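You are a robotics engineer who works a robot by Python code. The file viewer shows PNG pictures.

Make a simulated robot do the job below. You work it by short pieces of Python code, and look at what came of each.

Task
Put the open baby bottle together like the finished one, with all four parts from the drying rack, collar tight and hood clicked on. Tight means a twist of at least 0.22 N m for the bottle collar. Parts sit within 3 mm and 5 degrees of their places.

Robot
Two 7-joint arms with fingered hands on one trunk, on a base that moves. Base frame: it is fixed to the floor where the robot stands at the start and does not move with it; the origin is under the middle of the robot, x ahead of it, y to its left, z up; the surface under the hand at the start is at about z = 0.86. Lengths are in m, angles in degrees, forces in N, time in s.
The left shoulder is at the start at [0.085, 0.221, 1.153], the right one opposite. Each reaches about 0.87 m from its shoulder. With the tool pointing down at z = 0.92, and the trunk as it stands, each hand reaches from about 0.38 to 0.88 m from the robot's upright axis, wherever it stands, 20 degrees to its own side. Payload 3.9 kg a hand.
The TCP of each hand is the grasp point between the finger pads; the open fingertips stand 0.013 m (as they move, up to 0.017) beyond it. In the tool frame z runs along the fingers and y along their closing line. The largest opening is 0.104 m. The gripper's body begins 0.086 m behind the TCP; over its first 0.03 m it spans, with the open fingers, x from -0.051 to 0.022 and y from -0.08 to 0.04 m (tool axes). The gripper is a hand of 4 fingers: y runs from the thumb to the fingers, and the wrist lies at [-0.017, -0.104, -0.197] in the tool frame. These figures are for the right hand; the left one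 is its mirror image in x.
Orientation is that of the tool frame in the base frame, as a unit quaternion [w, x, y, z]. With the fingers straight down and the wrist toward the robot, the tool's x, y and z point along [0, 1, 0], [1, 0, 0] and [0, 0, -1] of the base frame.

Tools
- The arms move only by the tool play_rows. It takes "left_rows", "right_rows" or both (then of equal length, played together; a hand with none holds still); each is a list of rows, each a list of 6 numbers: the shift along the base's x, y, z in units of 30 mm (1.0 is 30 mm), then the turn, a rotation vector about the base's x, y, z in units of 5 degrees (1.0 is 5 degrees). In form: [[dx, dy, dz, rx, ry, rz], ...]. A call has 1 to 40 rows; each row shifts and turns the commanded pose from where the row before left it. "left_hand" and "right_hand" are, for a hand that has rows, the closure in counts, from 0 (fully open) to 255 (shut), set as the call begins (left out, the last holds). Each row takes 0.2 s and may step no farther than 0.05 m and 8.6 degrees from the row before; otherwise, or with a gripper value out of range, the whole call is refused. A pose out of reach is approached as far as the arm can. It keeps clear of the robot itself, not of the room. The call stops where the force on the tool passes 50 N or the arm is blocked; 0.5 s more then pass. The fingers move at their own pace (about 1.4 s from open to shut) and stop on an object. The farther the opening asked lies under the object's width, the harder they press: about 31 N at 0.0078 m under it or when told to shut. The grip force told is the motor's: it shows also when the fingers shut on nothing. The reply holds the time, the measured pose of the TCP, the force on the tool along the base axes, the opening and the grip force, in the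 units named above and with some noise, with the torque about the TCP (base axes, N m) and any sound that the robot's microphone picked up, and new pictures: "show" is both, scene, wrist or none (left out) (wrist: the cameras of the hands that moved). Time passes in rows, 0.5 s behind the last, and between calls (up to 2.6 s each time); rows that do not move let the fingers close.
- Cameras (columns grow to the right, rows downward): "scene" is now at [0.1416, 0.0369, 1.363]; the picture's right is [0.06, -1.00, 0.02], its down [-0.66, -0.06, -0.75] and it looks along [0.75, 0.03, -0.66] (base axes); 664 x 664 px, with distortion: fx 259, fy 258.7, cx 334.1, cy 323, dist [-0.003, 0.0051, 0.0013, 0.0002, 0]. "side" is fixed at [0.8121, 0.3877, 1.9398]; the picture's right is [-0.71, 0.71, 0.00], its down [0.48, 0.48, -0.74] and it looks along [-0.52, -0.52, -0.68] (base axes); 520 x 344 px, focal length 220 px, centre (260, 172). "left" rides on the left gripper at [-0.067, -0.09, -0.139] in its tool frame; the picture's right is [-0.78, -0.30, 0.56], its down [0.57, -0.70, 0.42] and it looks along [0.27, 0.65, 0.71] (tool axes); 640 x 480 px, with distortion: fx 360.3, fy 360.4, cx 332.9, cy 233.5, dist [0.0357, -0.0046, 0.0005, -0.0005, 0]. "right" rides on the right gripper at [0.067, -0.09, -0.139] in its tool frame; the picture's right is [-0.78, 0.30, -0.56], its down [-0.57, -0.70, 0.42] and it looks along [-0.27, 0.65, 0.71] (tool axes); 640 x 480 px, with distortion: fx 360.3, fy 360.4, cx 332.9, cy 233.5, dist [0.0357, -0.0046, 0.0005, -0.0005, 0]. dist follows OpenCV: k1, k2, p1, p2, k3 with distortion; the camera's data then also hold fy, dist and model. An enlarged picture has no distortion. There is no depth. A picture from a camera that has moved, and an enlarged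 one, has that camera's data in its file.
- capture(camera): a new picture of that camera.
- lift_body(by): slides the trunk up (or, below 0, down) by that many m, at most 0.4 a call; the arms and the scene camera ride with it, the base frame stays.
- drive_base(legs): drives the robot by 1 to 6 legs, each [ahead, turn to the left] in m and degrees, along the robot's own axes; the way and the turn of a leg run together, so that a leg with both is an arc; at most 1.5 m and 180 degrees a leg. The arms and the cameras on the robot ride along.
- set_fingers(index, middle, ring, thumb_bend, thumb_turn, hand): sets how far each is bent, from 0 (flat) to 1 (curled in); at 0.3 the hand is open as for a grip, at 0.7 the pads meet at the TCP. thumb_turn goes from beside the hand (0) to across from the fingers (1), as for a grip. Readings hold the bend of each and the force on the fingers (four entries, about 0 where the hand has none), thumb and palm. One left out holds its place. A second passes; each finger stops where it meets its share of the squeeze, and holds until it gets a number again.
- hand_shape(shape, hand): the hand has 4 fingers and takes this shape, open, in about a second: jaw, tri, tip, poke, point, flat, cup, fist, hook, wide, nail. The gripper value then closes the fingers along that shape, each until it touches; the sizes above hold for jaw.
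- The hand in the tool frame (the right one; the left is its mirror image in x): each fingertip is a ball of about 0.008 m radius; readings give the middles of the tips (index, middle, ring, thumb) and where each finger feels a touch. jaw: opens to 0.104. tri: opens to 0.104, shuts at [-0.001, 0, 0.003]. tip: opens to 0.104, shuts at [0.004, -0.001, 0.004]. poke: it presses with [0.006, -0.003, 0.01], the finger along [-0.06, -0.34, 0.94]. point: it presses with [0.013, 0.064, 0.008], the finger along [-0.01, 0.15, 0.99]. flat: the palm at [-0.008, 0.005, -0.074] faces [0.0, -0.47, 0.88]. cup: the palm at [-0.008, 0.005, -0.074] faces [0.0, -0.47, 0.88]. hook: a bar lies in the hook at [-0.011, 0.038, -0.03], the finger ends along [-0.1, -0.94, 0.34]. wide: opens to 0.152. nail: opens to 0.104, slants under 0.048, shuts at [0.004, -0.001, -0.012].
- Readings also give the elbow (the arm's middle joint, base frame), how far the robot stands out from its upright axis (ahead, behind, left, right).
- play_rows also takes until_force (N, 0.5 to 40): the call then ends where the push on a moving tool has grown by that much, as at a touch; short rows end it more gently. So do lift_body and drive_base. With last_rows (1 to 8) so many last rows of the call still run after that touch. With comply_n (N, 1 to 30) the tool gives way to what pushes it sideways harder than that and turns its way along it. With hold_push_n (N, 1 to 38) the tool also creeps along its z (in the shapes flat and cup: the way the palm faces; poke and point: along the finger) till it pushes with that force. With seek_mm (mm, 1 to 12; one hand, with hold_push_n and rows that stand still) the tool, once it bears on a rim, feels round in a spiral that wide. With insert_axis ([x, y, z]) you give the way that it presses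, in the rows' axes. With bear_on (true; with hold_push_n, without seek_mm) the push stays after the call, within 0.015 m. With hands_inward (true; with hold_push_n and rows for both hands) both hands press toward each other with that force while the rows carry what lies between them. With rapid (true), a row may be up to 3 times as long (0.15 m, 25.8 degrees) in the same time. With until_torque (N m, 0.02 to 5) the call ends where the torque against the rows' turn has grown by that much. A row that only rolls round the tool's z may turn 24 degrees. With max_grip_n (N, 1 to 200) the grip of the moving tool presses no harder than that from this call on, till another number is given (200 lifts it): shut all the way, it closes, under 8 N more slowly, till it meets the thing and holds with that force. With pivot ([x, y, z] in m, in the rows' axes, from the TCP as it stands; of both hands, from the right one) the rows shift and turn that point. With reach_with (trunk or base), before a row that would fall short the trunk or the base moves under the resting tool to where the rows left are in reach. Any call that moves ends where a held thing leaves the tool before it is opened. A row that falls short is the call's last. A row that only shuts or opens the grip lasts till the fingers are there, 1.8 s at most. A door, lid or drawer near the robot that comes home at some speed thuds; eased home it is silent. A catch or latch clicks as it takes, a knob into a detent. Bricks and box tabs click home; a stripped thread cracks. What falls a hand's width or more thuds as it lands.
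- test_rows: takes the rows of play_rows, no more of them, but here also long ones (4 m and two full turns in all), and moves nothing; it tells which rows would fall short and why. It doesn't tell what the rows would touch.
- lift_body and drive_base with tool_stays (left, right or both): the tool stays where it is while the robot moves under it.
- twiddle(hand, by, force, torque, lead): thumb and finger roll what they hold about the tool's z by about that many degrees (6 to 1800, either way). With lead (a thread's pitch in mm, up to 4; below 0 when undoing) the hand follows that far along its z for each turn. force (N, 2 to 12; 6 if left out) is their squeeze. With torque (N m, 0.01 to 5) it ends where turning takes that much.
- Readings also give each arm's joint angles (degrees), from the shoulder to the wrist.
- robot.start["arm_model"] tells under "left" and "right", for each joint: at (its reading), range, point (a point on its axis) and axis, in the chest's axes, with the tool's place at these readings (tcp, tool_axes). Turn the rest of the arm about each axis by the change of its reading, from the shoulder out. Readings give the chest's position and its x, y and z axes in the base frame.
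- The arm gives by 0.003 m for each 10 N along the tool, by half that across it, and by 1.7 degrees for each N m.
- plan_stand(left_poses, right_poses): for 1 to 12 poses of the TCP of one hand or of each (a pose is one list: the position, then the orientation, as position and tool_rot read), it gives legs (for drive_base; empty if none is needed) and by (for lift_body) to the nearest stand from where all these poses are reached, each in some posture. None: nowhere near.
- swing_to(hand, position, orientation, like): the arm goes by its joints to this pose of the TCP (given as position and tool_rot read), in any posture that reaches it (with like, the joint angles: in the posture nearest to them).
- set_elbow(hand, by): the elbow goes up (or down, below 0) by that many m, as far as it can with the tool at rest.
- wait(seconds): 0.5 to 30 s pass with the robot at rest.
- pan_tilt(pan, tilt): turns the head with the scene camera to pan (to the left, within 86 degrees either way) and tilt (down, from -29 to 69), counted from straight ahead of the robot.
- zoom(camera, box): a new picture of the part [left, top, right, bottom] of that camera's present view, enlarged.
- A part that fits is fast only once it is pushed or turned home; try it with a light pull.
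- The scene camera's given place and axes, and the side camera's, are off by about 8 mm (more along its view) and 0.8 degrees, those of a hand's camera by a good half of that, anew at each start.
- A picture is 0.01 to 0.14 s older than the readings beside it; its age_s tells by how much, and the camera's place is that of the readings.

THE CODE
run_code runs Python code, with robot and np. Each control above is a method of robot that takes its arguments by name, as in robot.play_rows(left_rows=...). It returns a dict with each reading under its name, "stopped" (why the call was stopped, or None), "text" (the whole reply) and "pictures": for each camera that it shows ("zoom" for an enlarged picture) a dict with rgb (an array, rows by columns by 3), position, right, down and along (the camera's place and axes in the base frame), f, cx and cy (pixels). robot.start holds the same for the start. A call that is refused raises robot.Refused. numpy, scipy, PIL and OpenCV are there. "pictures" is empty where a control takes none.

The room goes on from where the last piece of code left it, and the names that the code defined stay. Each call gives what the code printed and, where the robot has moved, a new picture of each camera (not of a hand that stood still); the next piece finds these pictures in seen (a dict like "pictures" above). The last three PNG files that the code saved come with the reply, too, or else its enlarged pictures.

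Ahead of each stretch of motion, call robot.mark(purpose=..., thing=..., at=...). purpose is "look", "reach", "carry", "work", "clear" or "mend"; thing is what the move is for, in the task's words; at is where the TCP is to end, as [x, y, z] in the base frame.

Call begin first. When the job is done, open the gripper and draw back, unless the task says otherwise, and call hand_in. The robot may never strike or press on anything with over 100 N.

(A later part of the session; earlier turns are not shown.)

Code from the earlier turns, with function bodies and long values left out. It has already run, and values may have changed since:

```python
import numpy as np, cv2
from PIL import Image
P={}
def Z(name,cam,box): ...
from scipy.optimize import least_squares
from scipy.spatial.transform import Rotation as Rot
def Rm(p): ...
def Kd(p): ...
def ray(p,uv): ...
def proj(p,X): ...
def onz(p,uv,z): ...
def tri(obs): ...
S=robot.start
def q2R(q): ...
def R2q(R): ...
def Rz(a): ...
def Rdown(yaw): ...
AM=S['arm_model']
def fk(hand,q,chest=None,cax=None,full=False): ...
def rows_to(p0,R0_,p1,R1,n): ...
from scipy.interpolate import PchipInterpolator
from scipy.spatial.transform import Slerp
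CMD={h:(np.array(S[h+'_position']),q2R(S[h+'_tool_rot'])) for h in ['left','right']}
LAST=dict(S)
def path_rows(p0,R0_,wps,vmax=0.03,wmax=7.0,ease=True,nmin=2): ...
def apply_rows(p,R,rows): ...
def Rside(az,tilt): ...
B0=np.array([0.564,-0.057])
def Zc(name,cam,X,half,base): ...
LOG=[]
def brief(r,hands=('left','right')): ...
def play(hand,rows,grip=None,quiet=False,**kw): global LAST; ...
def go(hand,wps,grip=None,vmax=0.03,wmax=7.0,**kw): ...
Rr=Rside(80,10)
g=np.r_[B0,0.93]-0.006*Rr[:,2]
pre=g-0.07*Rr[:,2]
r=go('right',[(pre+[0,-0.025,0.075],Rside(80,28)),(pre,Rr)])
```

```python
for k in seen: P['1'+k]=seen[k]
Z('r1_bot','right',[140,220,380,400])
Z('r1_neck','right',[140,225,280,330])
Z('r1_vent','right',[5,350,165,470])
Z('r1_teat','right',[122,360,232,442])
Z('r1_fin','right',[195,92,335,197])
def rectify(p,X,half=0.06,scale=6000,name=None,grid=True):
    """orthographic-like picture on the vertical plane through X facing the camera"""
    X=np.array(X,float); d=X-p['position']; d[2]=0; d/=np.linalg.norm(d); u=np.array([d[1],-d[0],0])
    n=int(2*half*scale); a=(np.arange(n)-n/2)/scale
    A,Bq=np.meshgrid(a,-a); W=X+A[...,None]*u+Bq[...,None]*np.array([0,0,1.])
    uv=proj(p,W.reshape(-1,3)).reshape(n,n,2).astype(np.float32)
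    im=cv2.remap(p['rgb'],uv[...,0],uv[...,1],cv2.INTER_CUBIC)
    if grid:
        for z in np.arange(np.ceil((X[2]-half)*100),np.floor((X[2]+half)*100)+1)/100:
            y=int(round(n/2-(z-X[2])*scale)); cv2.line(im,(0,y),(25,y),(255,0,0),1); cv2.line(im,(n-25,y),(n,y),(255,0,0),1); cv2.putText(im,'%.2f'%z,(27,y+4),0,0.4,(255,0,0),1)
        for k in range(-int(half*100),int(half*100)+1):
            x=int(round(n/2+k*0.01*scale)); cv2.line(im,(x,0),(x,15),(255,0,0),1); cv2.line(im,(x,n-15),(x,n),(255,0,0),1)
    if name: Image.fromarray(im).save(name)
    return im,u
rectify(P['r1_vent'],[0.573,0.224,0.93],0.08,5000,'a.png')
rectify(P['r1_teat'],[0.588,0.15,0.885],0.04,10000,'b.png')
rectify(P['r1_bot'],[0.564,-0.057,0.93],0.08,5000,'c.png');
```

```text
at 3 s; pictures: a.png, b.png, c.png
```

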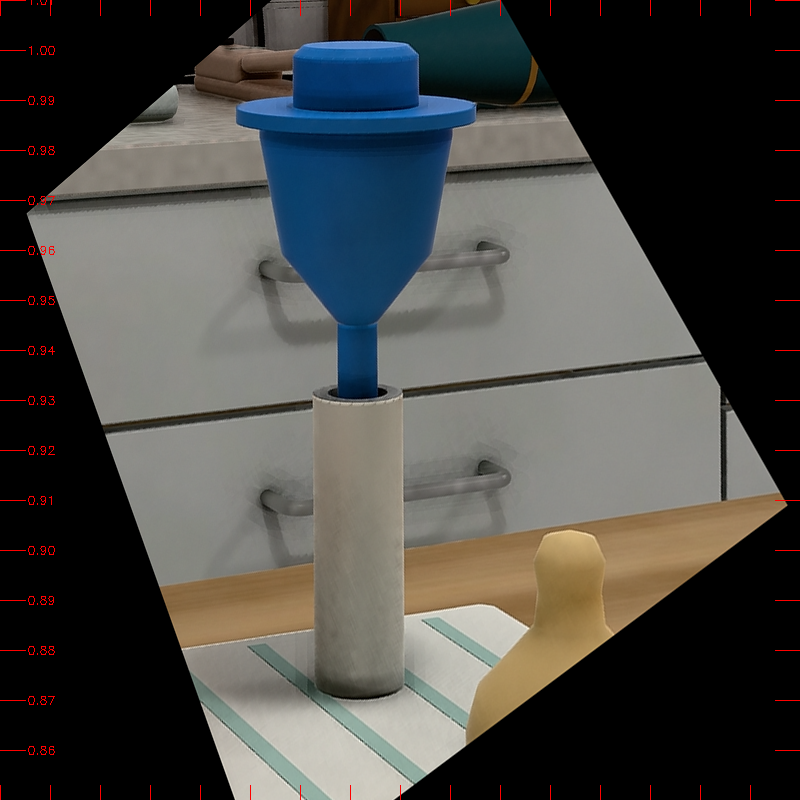

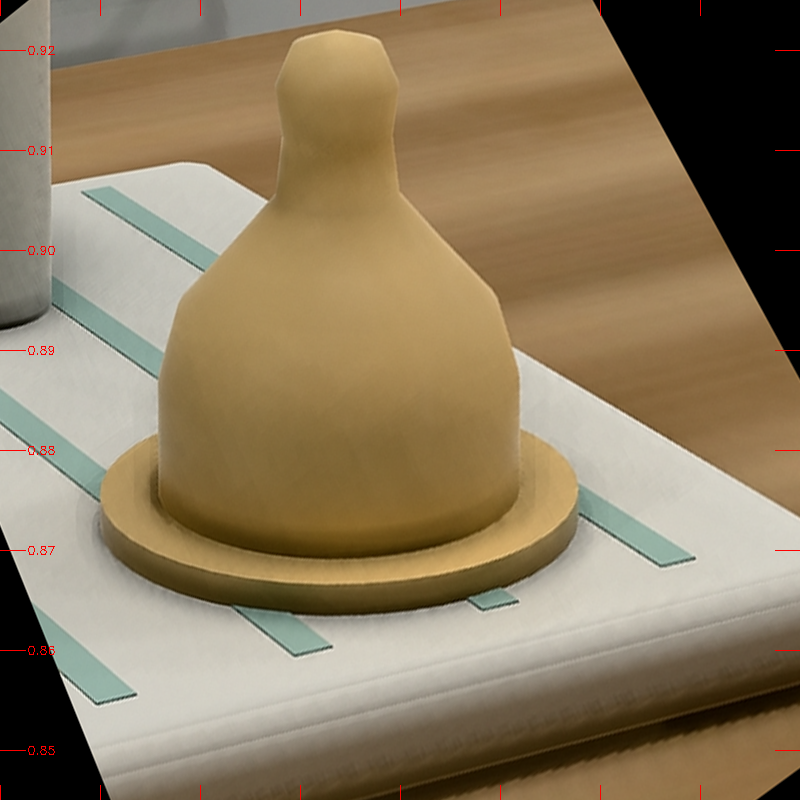

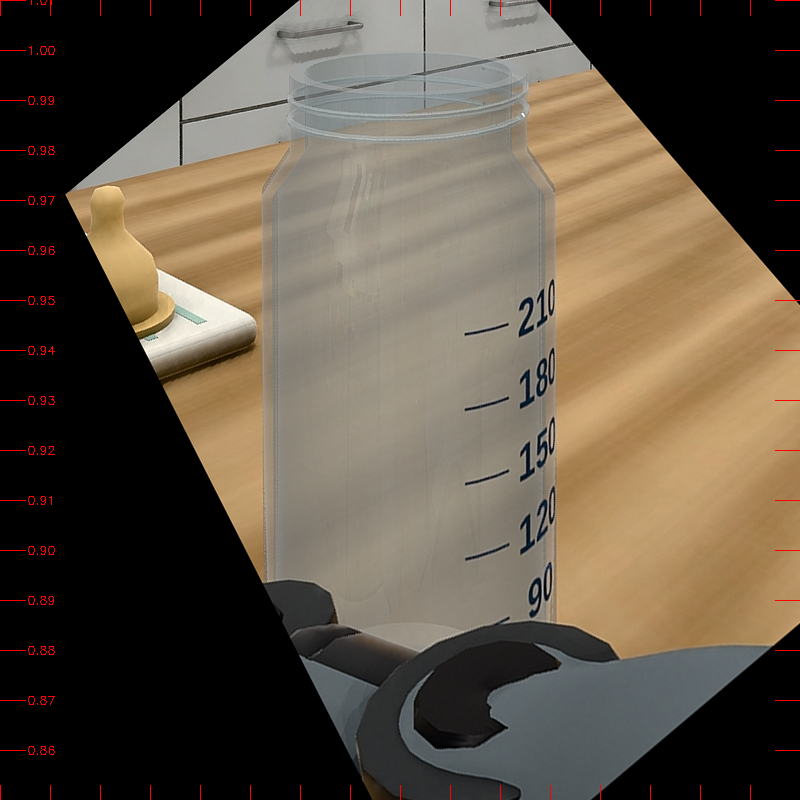

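```python
def tips_w(r,h):
    return np.array(r[h+'_position'])+np.array(r[h+'_fingertips'])@q2R(r[h+'_tool_rot']).T
def draw_balls(p,Xs,rad=0.008,im=None,col=(255,0,0)):
    im=p['rgb'].copy() if im is None else im
    for X in Xs:
        d=X-p['position'];d/=np.linalg.norm(d);a=np.cross(d,[0.3,0.2,1]);a/=np.linalg.norm(a);b=np.cross(d,a)
        t=np.linspace(0,2*np.pi,40); uv=proj(p,X+rad*(np.cos(t)[:,None]*a+np.sin(t)[:,None]*b))
        cv2.polylines(im,[np.round(uv*8).astype(np.int32)],True,col,1,cv2.LINE_AA,3)
    return im
R1=dict(LAST)
Z('s1_hand','scene',[400,310,475,385])
Z('r1_f','right',[320,170,440,260]); Z('r1_t','right',[230,390,350,480])
Image.fromarray(draw_balls(P['s1_hand'],tips_w(LAST,'right'))).save('a.png')
Image.fromarray(np.hstack([draw_balls(P['r1_f'],tips_w(LAST,'right')),draw_balls(P['r1_t'],tips_w(LAST,'right'))])).save('b.png')
Z('r1_rack','right',[80,350,253,480]); Image.fromarray(P['r1_rack']['rgb']).resize((1280,960),Image.BICUBIC).save('c.png')
```

```text
at 3 s; pictures: a.png, b.png, c.png
```

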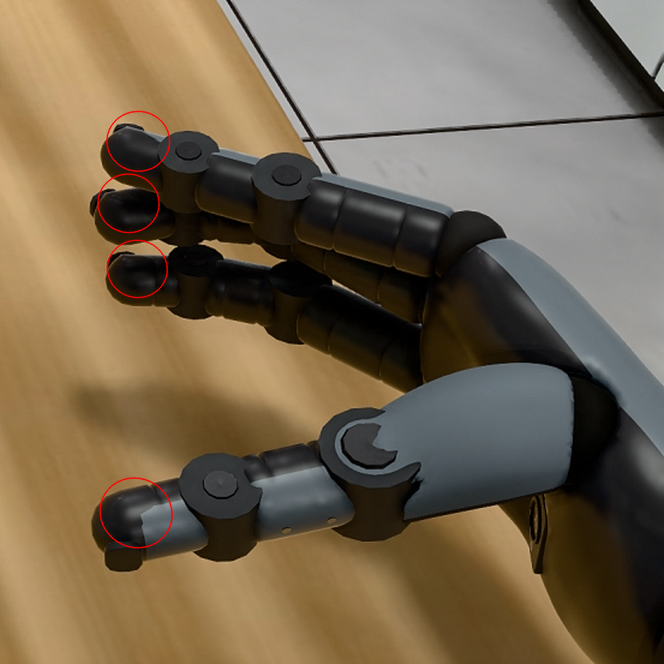

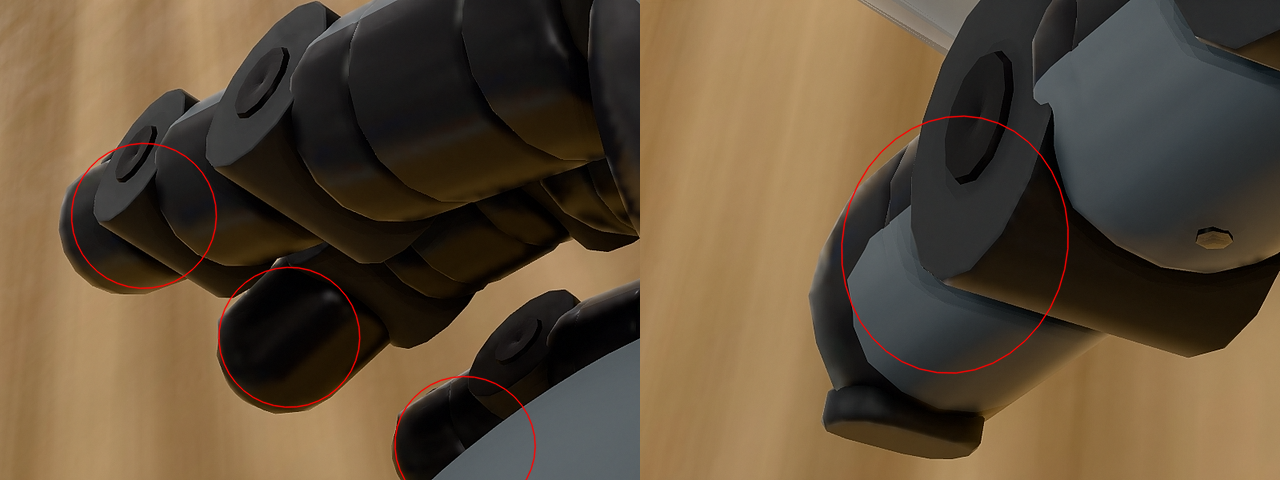

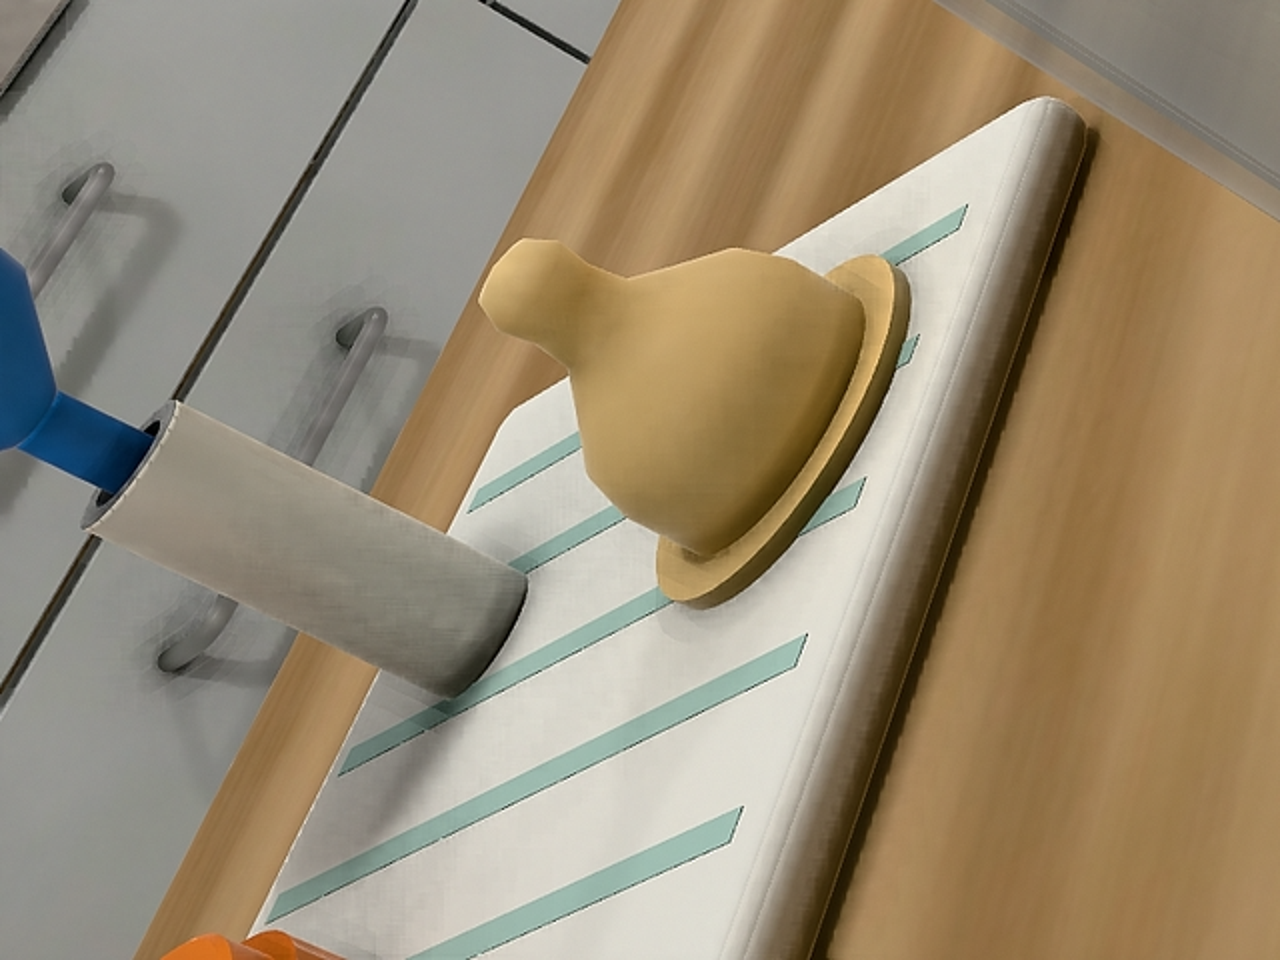

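```python
def camof(n):
    n=n.lstrip('0123456789')
    if n.startswith('side'): return 'side'
    return {'s':'scene','l':'left','r':'right'}[n[0]]
CAL={c:np.zeros(6) for c in ['scene','left','right','side']}
def corr(p,e):
    R=Rm(p); R2=Rot.from_rotvec(e[:3]).as_matrix()@R; q=dict(p)
    q['position']=np.array(p['position'])+R.T@e[3:]; q['right'],q['down'],q['along']=R2; return q
def C(n): return corr(P[n],CAL[camof(n)])
def unrect(p,X,half,scale,xy):
    X=np.array(X,float); d=X-p['position']; d[2]=0; d/=np.linalg.norm(d); u=np.array([d[1],-d[0],0]); n=int(2*half*scale)
    return proj(p,X+(xy[0]-n/2)/scale*u+np.array([0,0,-(xy[1]-n/2)/scale]))
OBS=[]  # (pic, id, uv, sigma px)
def ob(pic,d,sig=1.0,sc=1.0):
    for k,uv in d.items(): OBS.append((pic,k,(np.array(uv,float)+0.5)/sc-0.5,sig))
ob('r1_rack',{'0R':(964.5,215.5),'0L':(473,502),'1R':(914.5,347.5),'2R':(861,491),'2L':(345,762),'3R':(802,650),'3L':(273.5,908),'4R':(736.5,824)},1,2)
ob('l_rack',{'0R':(450.5,45),'0L':(214.5,229),'1R':(490.5,74),'1L':(244.5,262.5),'2R':(534,105),'2L':(276.5,298),'3R':(581,138),'3L':(311,336),'4R':(631.5,173.5),'4L':(347,377.5),'5L':(387,422.5),'6L':(430.5,470.5)})
ob('s_rack',{'0L':(191.5,285.5),'0R':(498,271.5),'1L':(184.5,320),'1R':(498,305.5),'2L':(176.5,356.5),'2R':(498,341),'3L':(169,394),'3R':(498,377),'4L':(161,434),'4R':(498,416),'5R':(498,457),'6L':(144.5,519),'6R':(498,499.5),'7L':(135.5,565),'7R':(498,544),'8L':(126,613),'8R':(498,591.5),'9R':(498,641)})
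ob('s_rack2',{'10L':(104.5,495.5),'10R':(585,465),'9L':(118,430),'9R':(585,400.5)})
ob('s_vent',{'knob':(285,112),'vfl':(294,163),'posttop':(345,377)},2.5)
ob('l_rack',{'knob':(251,143),'vfl':(261.5,154.5),'coltop':(473,374),'teatfl':(445.5,117)},1.5)
ob('s0_collar',{'coltop':(331,319)},2.5)
ob('s_rack',{'teatfl':(434,311)},1.5)
ob('r1_vent',{k:unrect(P['r1_vent'],[0.573,0.224,0.93],0.08,5000,v) for k,v in {'knob':(355.5,44.5),'vfl':(356,105.5),'posttop':(358,393)}.items()},1.0)
ob('r1_teat',{'teatfl':unrect(P['r1_teat'],[0.588,0.15,0.885],0.04,10000,(339.5,497))},2.0)
ob('r1_bot',{'rim':unrect(P['r1_bot'],[0.564,-0.057,0.93],0.08,5000,(409,76))},1.0)
ob('s_bot',{'rim':(363,176)},1.5); ob('r_bot',{'rim':(364,204)},2)
ob('s_fin',{'finvent':(338,514),'finteat':(324,124)},2); ob('l_fin',{'finvent':(413,350),'finteat':(214,8)},2)
ob('0scene',{'tFR':(388.5,248),'tFL':(249.5,253.5)},0.7); ob('0right',{'tFR':(345,109)},1.2); ob('1right',{'tFR':(424,53)},1.5); ob('0left',{'tFL':(280,158)},1.2)
FIX={}
tw=tips_w(R1,'right')
for i in range(4): FIX['rt%d'%i]=tw[i]
ob('s1_hand',{'rt0':(131,156),'rt1':(124,217),'rt2':(136,277),'rt3':(127,520)},4)
ob('r1_f',{'rt0':(133,221),'rt1':(288,342),'rt2':(463,446)},6)
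Image.fromarray(P['r1_fin']['rgb']).save('a.png')
def BA(verbose=True):
    ids=sorted({o[1] for o in OBS if not (o[1][0].isdigit()) and o[1] not in FIX})
    X0=[]
    for k in ids:
        oo=[(C(o[0]),o[2]) for o in OBS if o[1]==k]; X0.append(tri(oo)[0])
    cams=list(CAL); pics=sorted({o[0] for o in OBS})
    # each standing pose of a camera has a small reading noise of its own
    groups=sorted({tuple(np.round(P[n]['position'],2)) for n in pics})
    gi={n:groups.index(tuple(np.round(P[n]['position'],2))) for n in pics}
    x0=np.r_[np.concatenate([CAL[c] for c in cams]),RACK,np.ravel(X0),np.zeros(6*len(groups))]
    def unpack(x):
        cal={c:x[6*i:6*i+6] for i,c in enumerate(cams)}; rk=x[24:30]; pts={k:x[30+3*i:33+3*i] for i,k in enumerate(ids)}; pts.update(FIX)
        return cal,rk,pts,x[30+3*len(ids):].reshape(-1,6)
    def res(x,det=False):
        cal,rk,pts,ge=unpack(x); out=[];D=[]
        for n in pics:
            oo=[o for o in OBS if o[0]==n]; p=corr(P[n],cal[camof(n)]+ge[gi[n]])
            X=np.array([stripe(rk,o[1]) if o[1][0].isdigit() else pts[o[1]] for o in oo])
            e=proj(p,X)-np.array([o[2] for o in oo]); out.append((e/np.array([o[3] for o in oo])[:,None]).ravel())
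            D+=[(n,o[1],np.round(ee,1)) for o,ee in zip(oo,e) if np.abs(ee).max()>1.8*o[3]]
        for c in cams:
            s=0.55 if c in('left','right') else 1
            out.append(cal[c]/np.r_[[np.radians(0.6*s)]*3,0.005*s,0.005*s,0.008*s])
        out.append((ge/np.r_[[np.radians(0.05)]*3,[0.0003]*3]).ravel())
        return D if det else np.concatenate(out)
    s=least_squares(res,x0,loss='soft_l1',x_scale=0.01); cal,rk,pts,ge=unpack(s.x)
    CAL.update({c:cal[c].copy() for c in cal}); RACK[:]=rk; PT.update(pts)
    cov=np.linalg.pinv(s.jac.T@s.jac); sd=np.sqrt(np.diag(cov))
    if verbose:
        print('cost',s.cost,len(s.fun))
        for i,c in enumerate(cams): print(c,np.round(np.degrees(cal[c][:3]),2),np.round(1000*cal[c][3:],1),'sd',np.round(np.degrees(sd[6*i:6*i+3]),2),np.round(1000*sd[6*i+3:6*i+6],1))
        print('rack',rk)
        for i,k in enumerate(ids): print(k,pts[k],np.round(1000*sd[30+3*i:33+3*i],1))
        print(res(s.x,True))
def stripe(rk,k):
    i=int(k[:-1]); s=0.5 if k[-1]=='L' else -0.5; a=rk[3]
    return np.array([rk[0],rk[1],rk[2]])-i*rk[4]*np.array([np.cos(a),np.sin(a),0])+s*rk[5]*np.array([-np.sin(a),np.cos(a),0])
RACK=np.array([0.6,0.19,0.87,0.15,0.022,0.13]); PT={}
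BA()
```

```text
cost 17.795096673936538 196
scene [-0.18  0.3  -0.56] [ 3.5 -3.2 -6.2] sd [0.16 0.2  0.16] [2.3 1.7 3.3]
left [ 0.29 -0.2  -0.01] [1.8 0.4 4.1] sd [0.2  0.22 0.19] [2.7 1.5 2. ]
right [ 0.32 -0.27 -0.03] [ 0.1 -1.8  3.3] sd [0.19 0.16 0.13] [0.8 0.9 1.5]
side [-0.  0.  0.] [ 0. -0. -0.] sd [0.6 0.6 0.6] [5. 5. 8.]
rack [0.6007 0.1926 0.872  0.138  0.02   0.1323]
coltop [0.4917 0.2084 0.8937] [1.5 2.  1.2]
finteat [1.0254 0.1493 1.0453] [5.9 2.1 2.4]
finvent [1.03   0.1499 0.8822] [6.2 2.2 3.4]
knob [0.5659 0.2228 0.9989] [1.5 2.  0.8]
posttop [0.5662 0.2232 0.9298] [1.5 2.1 0.8]
rim [ 0.5674 -0.0585  0.9936] [0.9 0.6 0.6]
tFL [1.1167 0.441  0.87  ] [25.7 10.2 14.6]
tFR [ 1.2492 -0.1387  0.8566] [13.7  3.   5.4]
teatfl [0.5833 0.1503 0.8739] [1.3 1.7 0.9]
vfl [0.5658 0.2226 0.9867] [1.5 2.  0.8]
[('0scene', 'tFR', array([-2.3, -0.2]))]
at 3 s; pictures: a.png
```

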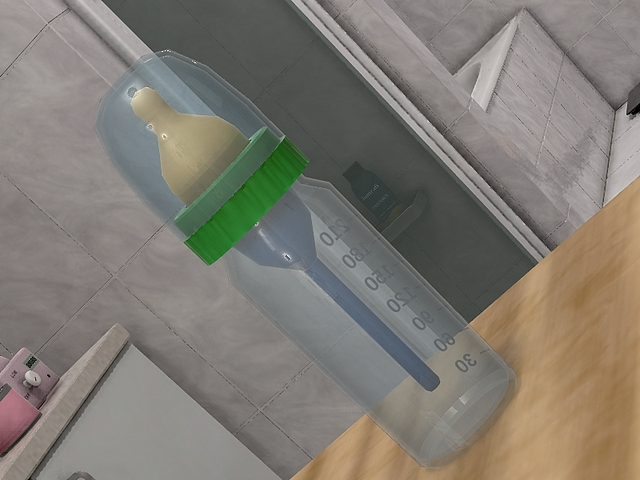

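```python
ob('r1_fin',{'finvent':(432,383),'finteat':(141,92)},2)
BA()
f=(PT['finvent']+PT['finteat'])/2
rectify(C('r1_fin'),[f[0],f[1],0.96],0.11,4500,'a.png')
rectify(C('r1_bot'),[PT['rim'][0],PT['rim'][1],0.95],0.06,7000,'b.png')
rectify(C('r1_vent'),[PT['knob'][0],PT['knob'][1],0.97],0.04,10000,'c.png');
```

```text
cost 18.45078659603196 200
scene [-0.19  0.32 -0.58] [ 3.7 -3.1 -6. ] sd [0.15 0.19 0.16] [2.3 1.7 3.2]
left [ 0.27 -0.25 -0.01] [1.5 0.5 4.3] sd [0.19 0.22 0.18] [2.6 1.5 2. ]
right [ 0.35 -0.29 -0.05] [ 0.1 -1.9  3.6] sd [0.18 0.16 0.13] [0.8 0.8 1.4]
side [0. 0. 0.] [-0.  0.  0.] sd [0.6 0.6 0.6] [5. 5. 8.]
rack [0.6008 0.1925 0.872  0.1378 0.02   0.1323]
coltop [0.4918 0.2084 0.8937] [1.4 1.9 1.2]
finteat [1.027  0.1491 1.0448] [3.3 2.1 1.4]
finvent [1.0259 0.1499 0.885 ] [3.5 2.2 1.5]
knob [0.5661 0.2228 0.9988] [1.4 1.9 0.8]
posttop [0.5663 0.2232 0.9297] [1.4 2.  0.8]
rim [ 0.5675 -0.0585  0.9935] [0.8 0.6 0.6]
tFL [1.1136 0.4396 0.872 ] [24.9 10.  14.2]
tFR [ 1.2495 -0.1387  0.8562] [13.2  2.9  5.2]
teatfl [0.5834 0.1502 0.8739] [1.3 1.6 0.9]
vfl [0.566  0.2226 0.9867] [1.4 1.9 0.7]
[('0scene', 'tFR', array([-2.4, -0.1]))]
at 3 s; pictures: a.png, b.png, c.png
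```

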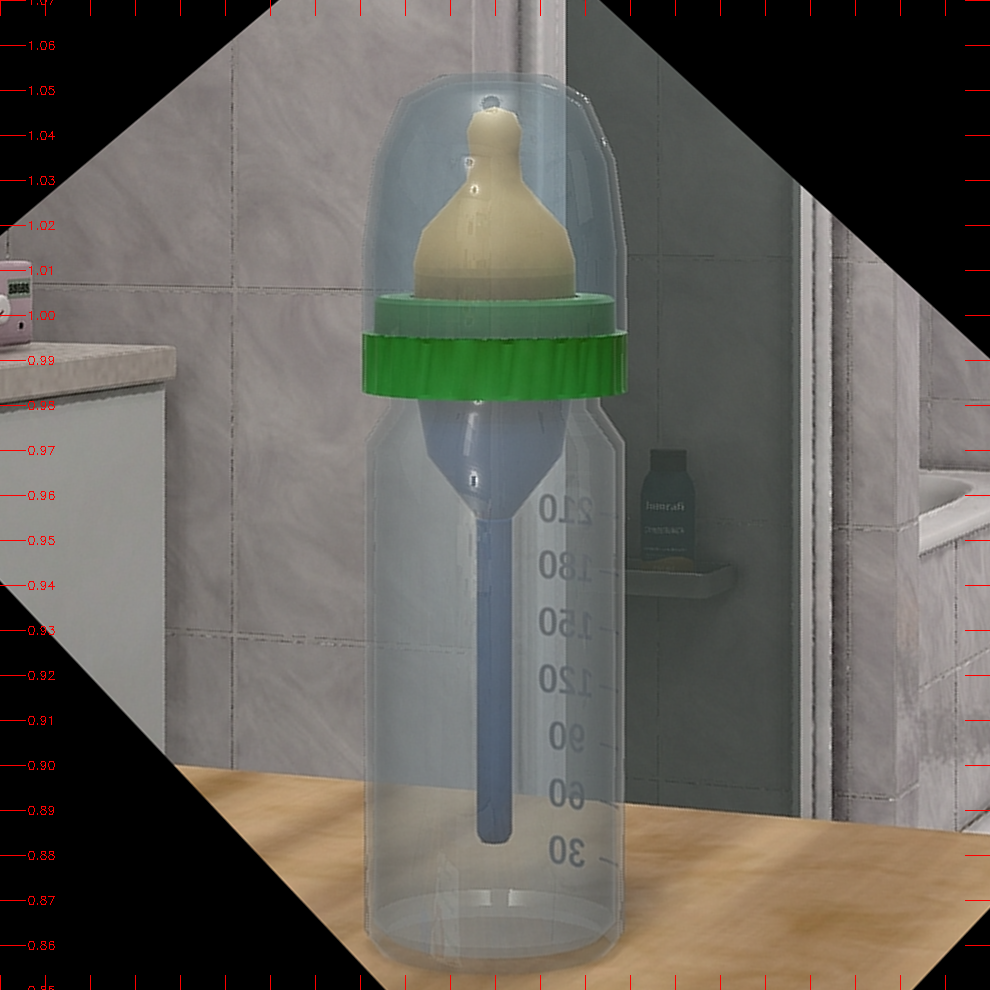

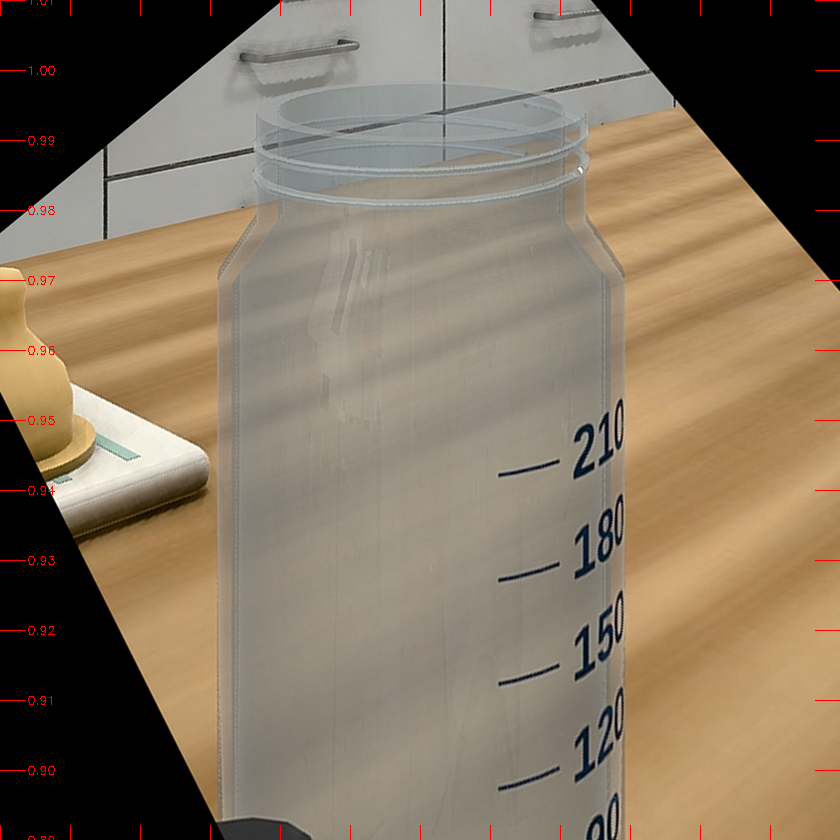

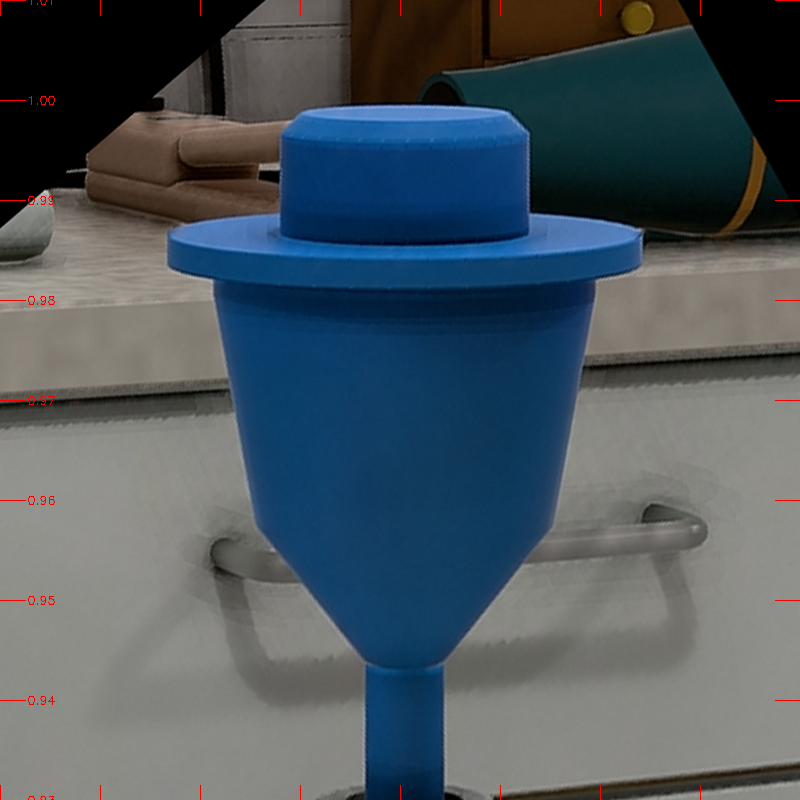

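```python
B=np.array([0.5677,-0.0586])
def meas(h,r=None):
    r=LAST if r is None else r
    return np.array(r[h+'_position']),q2R(r[h+'_tool_rot'])
def off(h): return meas(h)[0]-CMD[h][0]
g=np.r_[B,0.928]-0.006*Rr[:,2]
robot.mark(purpose='reach',thing='open baby bottle',at=[float(v) for v in g])
r=go('right',[(g-off('right'),Rr)],vmax=0.02)
print(g,meas('right')[0]-g)
```

```text
t 5.1 stopped None
right pos [ 0.5598 -0.0696  0.9379] err mm [-10.6  -4.2  10. ] rot err [-0.07 -0.55 -0.32] F [0.5, 0.6, 0.0] T [0.0, 0.01, -0.01] open 0.1037 grip 0.1
   ff [0.1, 0.0, 0.0, 0.0, 0.0, 0.1] tips [[0.0122, 0.0594, 0.0028], [-0.0105, 0.0597, 0.0043], [-0.035, 0.0597, 0.0009], [0.0, -0.0593, 0.0014]] q [3.5, 35.3, -18.0, 98.8, -75.4, 23.0, -167.0]
right joints allow a turn about the tool's z of: [0.0, 0.0] | the right forearm leant on something, up to 44 N | hardest press of base, trunk or arm so far: 43 N
[ 0.5667 -0.0644  0.929 ] [-0.0069 -0.0052  0.0089]
at 5 s; hardest press of base, trunk or arm so far: 43 N; pictures: scene, right, left, side
```

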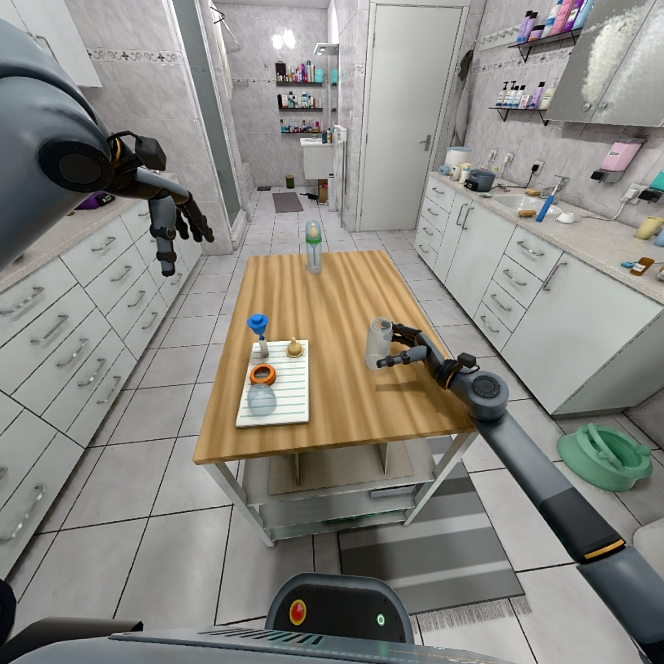

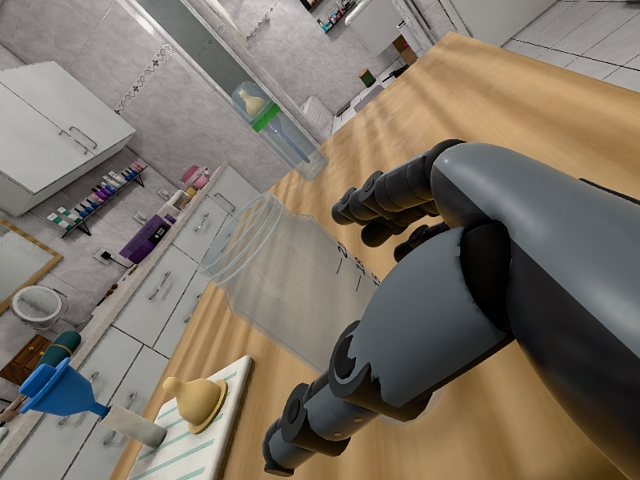

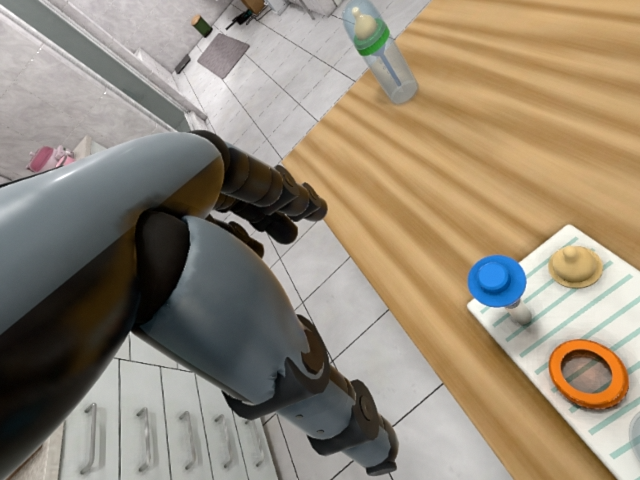

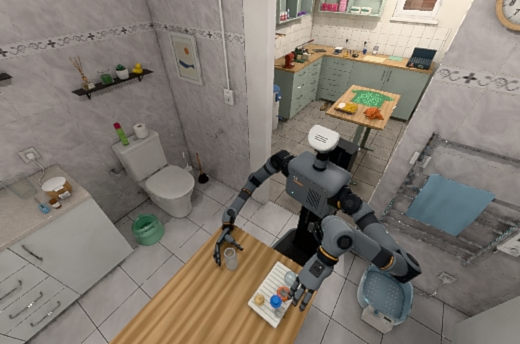

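```python
for k in seen: P['2'+k]=seen[k]
print(LAST['text'])
p,R,pts=fk('right',LAST['right_joint angles'],full=True); print(p); print(pts)
Z('side2','side',[190,170,310,280]); Z('s2_arm','scene',[400,320,560,480])
```

```text
t: 5.1
left_position: [0.5166, 0.2914, 1.1773]
left_tool_rot: [0.001, 0.708, 0.707, 0.012]
left_contact_force: [0.3, 0.2, 1.2]
left_wrist_torque: [-0.06, 0.02, -0.06]
left_opening: 0.1041
left_grasp_force: 0.0
left_shape: jaw
left_bend: [0.3, 0.3, 0.3, 0.3, 0.98]
left_finger forces: [0.0, 0.0, 0.0, 0.0, 0.0, 0.0]
left_fingertips: [[-0.0117, 0.0586, 0.0029], [0.0111, 0.0606, 0.0043], [0.0351, 0.0601, -0.0002], [-0.0002, -0.0607, 0.0011]]
left_joint angles: [50.1, 77.8, -11.6, 123.0, 76.2, -99.1, 47.5]
left_elbow: [0.2176, 0.4826, 1.1603]
right_position: [0.5598, -0.0696, 0.9379]
right_tool_rot: [-0.409, 0.586, 0.493, 0.496]
right_contact_force: [0.5, 0.6, 0.0]
right_wrist_torque: [0.0, 0.01, -0.01]
right_opening: 0.1037
right_grasp_force: 0.1
right_shape: jaw
right_bend: [0.3, 0.3, 0.3, 0.3, 0.98]
right_finger forces: [0.1, 0.0, 0.0, 0.0, 0.0, 0.1]
right_fingertips: [[0.0122, 0.0594, 0.0028], [-0.0105, 0.0597, 0.0043], [-0.035, 0.0597, 0.0009], [0.0, -0.0593, 0.0014]]
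right_joint angles: [3.5, 35.3, -18.0, 98.8, -75.4, 23.0, -167.0]
right_elbow: [0.1157, -0.3819, 0.9076]
right joints allow a turn about the tool's z of: [0.0, 0.0]
the right forearm leant on something, up to 44 N
trunk travel left (down, up): [-0.6, 0.34]
robot x, y, heading: [0.0, -0.0011, -0.1]
stands out: [0.634, 0.237, 0.574, 0.445]
chest position: [-0.0123, 0.0176, 1.149]
chest axes: [[0.9999, -0.0017, 0.0119], [0.0018, 0.9999, -0.0149], [-0.0119, 0.015, 0.9998]]
head pan, tilt: [3.7, 41.5]
hardest press of base, trunk or arm so far: 43 N
[ 0.5717 -0.0819  0.9259]
[[ 0.0707 -0.1533  1.146 ]
 [ 0.0719 -0.2229  1.146 ]
 [ 0.0769 -0.273   1.0755]
 [ 0.1171 -0.3817  0.9069]
 [ 0.2251 -0.3589  0.8827]
 [ 0.4343 -0.2571  0.9413]
 [ 0.4746 -0.2203  0.9341]]
at 5 s; hardest press of base, trunk or arm so far: 43 N; pictures: 049_zoom.png, 050_zoom.png
```

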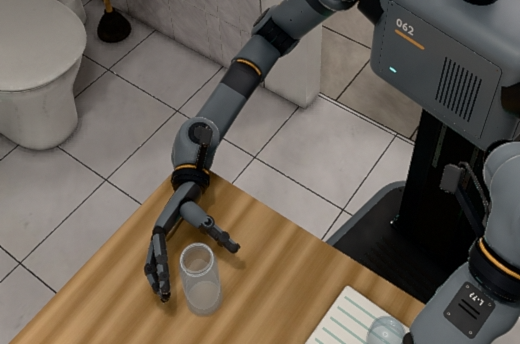

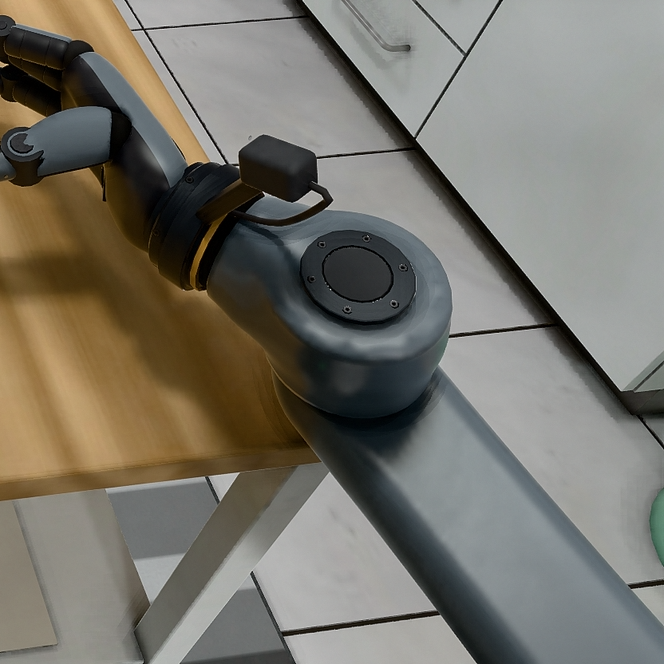

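```python
LEAN=Rot.from_rotvec([-0.023,0,0]).as_matrix()
def fk2(hand,q):
    m=AM[hand]; chest=np.array(S['chest position']); Cc=np.array(S['chest axes']).T
    R=np.eye(3);t=np.zeros(3);pts=[];axs=[]
    for i in range(7):
        a=np.array(m['axis'][i]);a=a/np.linalg.norm(a);p=np.array(m['point'][i])
        pts.append(chest+Cc@(R@p+t)); axs.append(Cc@R@a)
        Ri=Rot.from_rotvec(a*np.radians(q[i]-m['at'][i])).as_matrix()
        t=R@(p-Ri@p)+t;R=R@Ri
    pos=chest+Cc@(R@np.array(m['tcp'])+t); Rt=Cc@R@np.array(m['tool_axes']).T
    return LEAN@pos,LEAN@Rt,np.array(pts)@LEAN.T,np.array(axs)@LEAN.T
for r_ in [S,R1,LAST]:
    p,R,pts,axs=fk2('right',r_['right_joint angles']); print(p,r_['right_position'],pts[3],pts[5],axs[5])
def ik(hand,p,R,q0,ez=None):
    def f(q):
        a,b,pts,_=fk2(hand,q); e=np.r_[(a-p)*1000,np.degrees(Rot.from_matrix(b@R.T).as_rotvec())*3,0.002*(q-q0)]
        return e if ez is None else np.r_[e,(pts[3][2]-ez)*300]
    s=least_squares(f,np.array(q0,float)); return s.x,np.abs(s.fun[:6]).max()
q0=np.array(LAST['right_joint angles'])
for az,tilt in [(80,10),(80,20),(70,20),(60,20),(60,12),(80,25)]:
    Rq=Rside(az,tilt); gq=np.r_[B,0.918]-0.006*Rq[:,2]
    for ez in [None,0.92,0.96,1.0,1.05]:
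        q,e=ik('right',gq,Rq,q0,ez); _,_,pts,axs=fk2('right',q)
        print(az,tilt,ez,np.round(q),round(e,1),'elb',np.round(pts[3],3),'J6',np.round(pts[5],3),'ax6',np.round(axs[5],2))
```

```text
[ 0.5745 -0.1113  1.1744] [0.5756, -0.1124, 1.1789] [ 0.3027 -0.3837  1.2178] [ 0.469  -0.126   1.3705] [-0.5416  0.7279 -0.4203]
[ 0.5485 -0.1292  0.941 ] [0.5473, -0.1297, 0.9443] [ 0.0776 -0.3767  0.923 ] [ 0.4106 -0.3038  0.9587] [-0.0589  0.2653  0.9623]
[ 0.5717 -0.0606  0.9275] [0.5598, -0.0696, 0.9379] [ 0.1171 -0.3608  0.9154] [ 0.4343 -0.2354  0.947 ] [-0.1237  0.3395  0.9324]
80 10 None [   2.   33.  -17.   98.  -74.   24. -171.] 0.0 elb [ 0.108 -0.353  0.909] J6 [ 0.43  -0.24   0.937] ax6 [-0.08  0.29  0.96]
80 10 0.92 [   3.   37.  -21.   99.  -67.   21. -174.] 0.0 elb [ 0.112 -0.368  0.92 ] J6 [ 0.43  -0.24   0.937] ax6 [-0.04  0.25  0.97]
80 10 0.96 [   7.   50.  -35.  105.  -26.    7. -205.] 0.0 elb [ 0.129 -0.408  0.96 ] J6 [ 0.43  -0.24   0.937] ax6 [ 0.32 -0.16  0.93]
80 10 1.0 [  10.   55.  -39.  113.   21.   -0. -248.] 3.6 elb [ 0.137 -0.423  0.981] J6 [ 0.434 -0.244  0.94 ] ax6 [ 0.66 -0.59  0.46]
80 10 1.05 [  23.   67.  -40.  113.  169.   -0. -379.] 0.5 elb [ 0.178 -0.45   1.053] J6 [ 0.43  -0.24   0.935] ax6 [-0.24  0.07 -0.97]
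80 20 None [   7.   45.  -20.  102.  -90.   23. -150.] 0.0 elb [ 0.131 -0.396  0.948] J6 [ 0.431 -0.234  0.971] ax6 [-0.3   0.64  0.71]
80 20 0.92 [   4.   36.  -13.  102.  -96.   30. -150.] 0.0 elb [ 0.12  -0.367  0.92 ] J6 [ 0.431 -0.234  0.971] ax6 [-0.29  0.64  0.72]
80 20 0.96 [   8.   48.  -23.  102.  -87.   20. -150.] 0.0 elb [ 0.136 -0.407  0.96 ] J6 [ 0.431 -0.234  0.971] ax6 [-0.3   0.64  0.71]
80 20 1.0 [  13.   58.  -35.  103.  -71.    9. -157.] 0.0 elb [ 0.153 -0.432  1.   ] J6 [ 0.431 -0.234  0.971] ax6 [-0.22  0.58  0.78]
80 20 1.05 [  20.   65.  -47.  107.  -45.   -0. -177.] 3.2 elb [ 0.169 -0.447  1.037] J6 [ 0.43  -0.231  0.978] ax6 [0.03 0.4  0.92]
70 20 None [  -2.   25.   -6.  109. -121.   34. -135.] 0.0 elb [ 0.09  -0.322  0.889] J6 [ 0.402 -0.207  0.971] ax6 [-0.31  0.8   0.52]
70 20 0.92 [   1.   37.  -12.  110. -122.   27. -123.] 0.0 elb [ 0.105 -0.37   0.92 ] J6 [ 0.402 -0.207  0.971] ax6 [-0.4   0.85  0.34]
70 20 0.96 [   6.   48.  -19.  111. -127.   20. -107.] 0.0 elb [ 0.125 -0.409  0.96 ] J6 [ 0.402 -0.207  0.971] ax6 [-0.5   0.86  0.08]
70 20 1.0 [  12.   59.  -44.  116.  -23.  -17. -205.] 0.0 elb [ 0.144 -0.435  1.   ] J6 [ 0.403 -0.207  0.971] ax6 [ 0.34 -0.05  0.94]
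70 20 1.05 [  23.   68.  -55.  113.  -44.  -17. -173.] 0.0 elb [ 0.173 -0.451  1.05 ] J6 [ 0.403 -0.207  0.971] ax6 [0.05 0.41 0.91]
60 20 None [  -8.    5.   -0.  116. -141.   40. -135.] 0.0 elb [ 0.057 -0.226  0.862] J6 [ 0.379 -0.176  0.971] ax6 [-0.17  0.84  0.51]
60 20 0.92 [  -0.   37.  -13.  119. -153.   31.  -90.] 0.0 elb [ 0.099 -0.371  0.92 ] J6 [ 0.379 -0.176  0.971] ax6 [-0.41  0.89 -0.2 ]
60 20 0.96 [   5.   48.  -19.  121. -162.   31.  -70.] 0.0 elb [ 0.124 -0.41   0.96 ] J6 [ 0.379 -0.176  0.971] ax6 [-0.44  0.73 -0.52]
60 20 1.0 [  14.   59.  -49.  119.  -30.  -32. -196.] 0.0 elb [ 0.15  -0.433  1.   ] J6 [ 0.379 -0.176  0.971] ax6 [0.28 0.04 0.96]
60 20 1.05 [  26.   68.  -62.  119.  -36.  -35. -179.] 0.0 elb [ 0.182 -0.448  1.05 ] J6 [ 0.379 -0.176  0.971] ax6 [0.16 0.31 0.94]
60 12 None [ -10.    6.   -2.  111. -128.   29. -142.] 0.0 elb [ 0.046 -0.231  0.863] J6 [ 0.376 -0.181  0.944] ax6 [-0.16  0.7   0.7 ]
60 12 0.92 [  -2.   37.  -14.  116. -155.   20.  -85.] 0.0 elb [ 0.09  -0.372  0.92 ] J6 [ 0.376 -0.181  0.944] ax6 [-0.4   0.89 -0.21]
60 12 0.96 [   6.   50.  -41.  113.  -46.  -23. -186.] 0.0 elb [ 0.121 -0.41   0.96 ] J6 [ 0.376 -0.181  0.944] ax6 [0.14 0.08 0.99]
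60 12 1.0 [  14.   59.  -50.  113.  -52.  -28. -170.] 0.0 elb [ 0.15  -0.433  1.   ] J6 [ 0.376 -0.181  0.944] ax6 [0.04 0.33 0.94]
60 12 1.05 [  27.   67.  -65.  113.  -54.  -34. -157.] 0.0 elb [ 0.186 -0.446  1.05 ] J6 [ 0.376 -0.181  0.944] ax6 [-0.06  0.53  0.85]
80 25 None [   7.   44.  -16.  104. -102.   30. -140.] 0.0 elb [ 0.135 -0.393  0.946] J6 [ 0.432 -0.228  0.988] ax6 [-0.38  0.75  0.54]
80 25 0.92 [   5.   36.  -11.  104. -106.   36. -144.] 0.0 elb [ 0.125 -0.365  0.92 ] J6 [ 0.432 -0.228  0.988] ax6 [-0.35  0.74  0.58]
80 25 0.96 [   9.   48.  -20.  104. -100.   26. -139.] 0.0 elb [ 0.14  -0.405  0.96 ] J6 [ 0.432 -0.228  0.988] ax6 [-0.4   0.76  0.52]
80 25 1.0 [  14.   57.  -29.  104.  -94.   18. -136.] 0.0 elb [ 0.156 -0.431  1.   ] J6 [ 0.432 -0.228  0.988] ax6 [-0.43  0.77  0.47]
80 25 1.05 [  23.   67.  -43.  105.  -85.    7. -136.] 0.0 elb [ 0.178 -0.449  1.05 ] J6 [ 0.432 -0.228  0.988] ax6 [-0.43  0.77  0.47]
at 5 s; hardest press of base, trunk or arm so far: 43 N; pictures: none, as the robot has not moved
```

```python
Rr=Rside(80,22)
robot.mark(purpose='mend',thing='open baby bottle',at=[float(v) for v in g])
rows=rows_to(*CMD['right'],CMD['right'][0]+[-0.001,0,-0.003],Rr,3)+[[0]*6]*2
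r=play('right',rows)
print(r['text'])
```

```text
t 6.6 stopped None
right pos [ 0.5654 -0.0684  0.9262] err mm [-4.  -3.   1.3] rot err [-0.56  0.4  -0.83] F [0.3, -0.4, -0.2] T [0.04, 0.01, 0.01] open 0.1037 grip 0.2
   ff [0.0, 0.1, 0.0, 0.0, 0.1, 0.0] tips [[0.0122, 0.0594, 0.0028], [-0.0105, 0.0597, 0.0043], [-0.035, 0.0597, 0.0009], [0.0, -0.0593, 0.0014]] q [11.0, 53.9, -25.8, 104.0, -93.1, 18.4, -138.8]
right joints allow a turn about the tool's z of: [360.0, 0.0] | the right forearm leant on something, up to 34 N | hardest press of base, trunk or arm so far: 43 N
t: 6.6
left_position: [0.526, 0.2941, 1.1739]
left_tool_rot: [0.001, 0.707, 0.707, 0.009]
left_contact_force: [1.4, 0.1, -0.3]
left_mean force: [-0.16, -0.05, 0.16]
left_wrist_torque: [0.02, 0.0, 0.03]
left_opening: 0.1041
left_grasp_force: 0.0
left_shape: jaw
left_bend: [0.3, 0.3, 0.3, 0.3, 0.98]
left_finger forces: [0.0, 0.0, 0.0, 0.1, 0.0, 0.0]
left_fingertips: [[-0.0117, 0.0586, 0.0029], [0.0111, 0.0606, 0.0043], [0.0351, 0.0601, -0.0002], [-0.0002, -0.0607, 0.0011]]
left_joint angles: [51.4, 77.5, -12.3, 123.6, 76.2, -99.8, 48.4]
left_elbow: [0.2171, 0.4792, 1.1612]
right_position: [0.5654, -0.0684, 0.9262]
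right_tool_rot: [-0.355, 0.642, 0.529, 0.426]
right_contact_force: [0.3, -0.4, -0.2]
right_mean force: [-0.03, -0.13, -0.22]
right_wrist_torque: [0.04, 0.01, 0.01]
right_opening: 0.1037
right_grasp_force: 0.2
right_shape: jaw
right_bend: [0.3, 0.3, 0.3, 0.3, 0.98]
right_finger forces: [0.0, 0.1, 0.0, 0.0, 0.1, 0.0]
right_fingertips: [[0.0122, 0.0594, 0.0028], [-0.0105, 0.0597, 0.0043], [-0.035, 0.0597, 0.0009], [0.0, -0.0593, 0.0014]]
right_joint angles: [11.0, 53.9, -25.8, 104.0, -93.1, 18.4, -138.8]
right_elbow: [0.1438, -0.447, 0.9738]
right joints allow a turn about the tool's z of: [360.0, 0.0]
the right forearm leant on something, up to 34 N
trunk travel left (down, up): [-0.6, 0.34]
robot x, y, heading: [0.0002, -0.0011, 0.0]
stands out: [0.639, 0.235, 0.58, 0.504]
chest position: [-0.0007, 0.0247, 1.1492]
chest axes: [[1.0, 0.0, 0.0008], [0.0, 0.9998, -0.0216], [-0.0008, 0.0216, 0.9998]]
head pan, tilt: [3.7, 41.5]
hardest press of base, trunk or arm so far: 43 N
at 7 s; hardest press of base, trunk or arm so far: 43 N; pictures: scene, right, left, side
```

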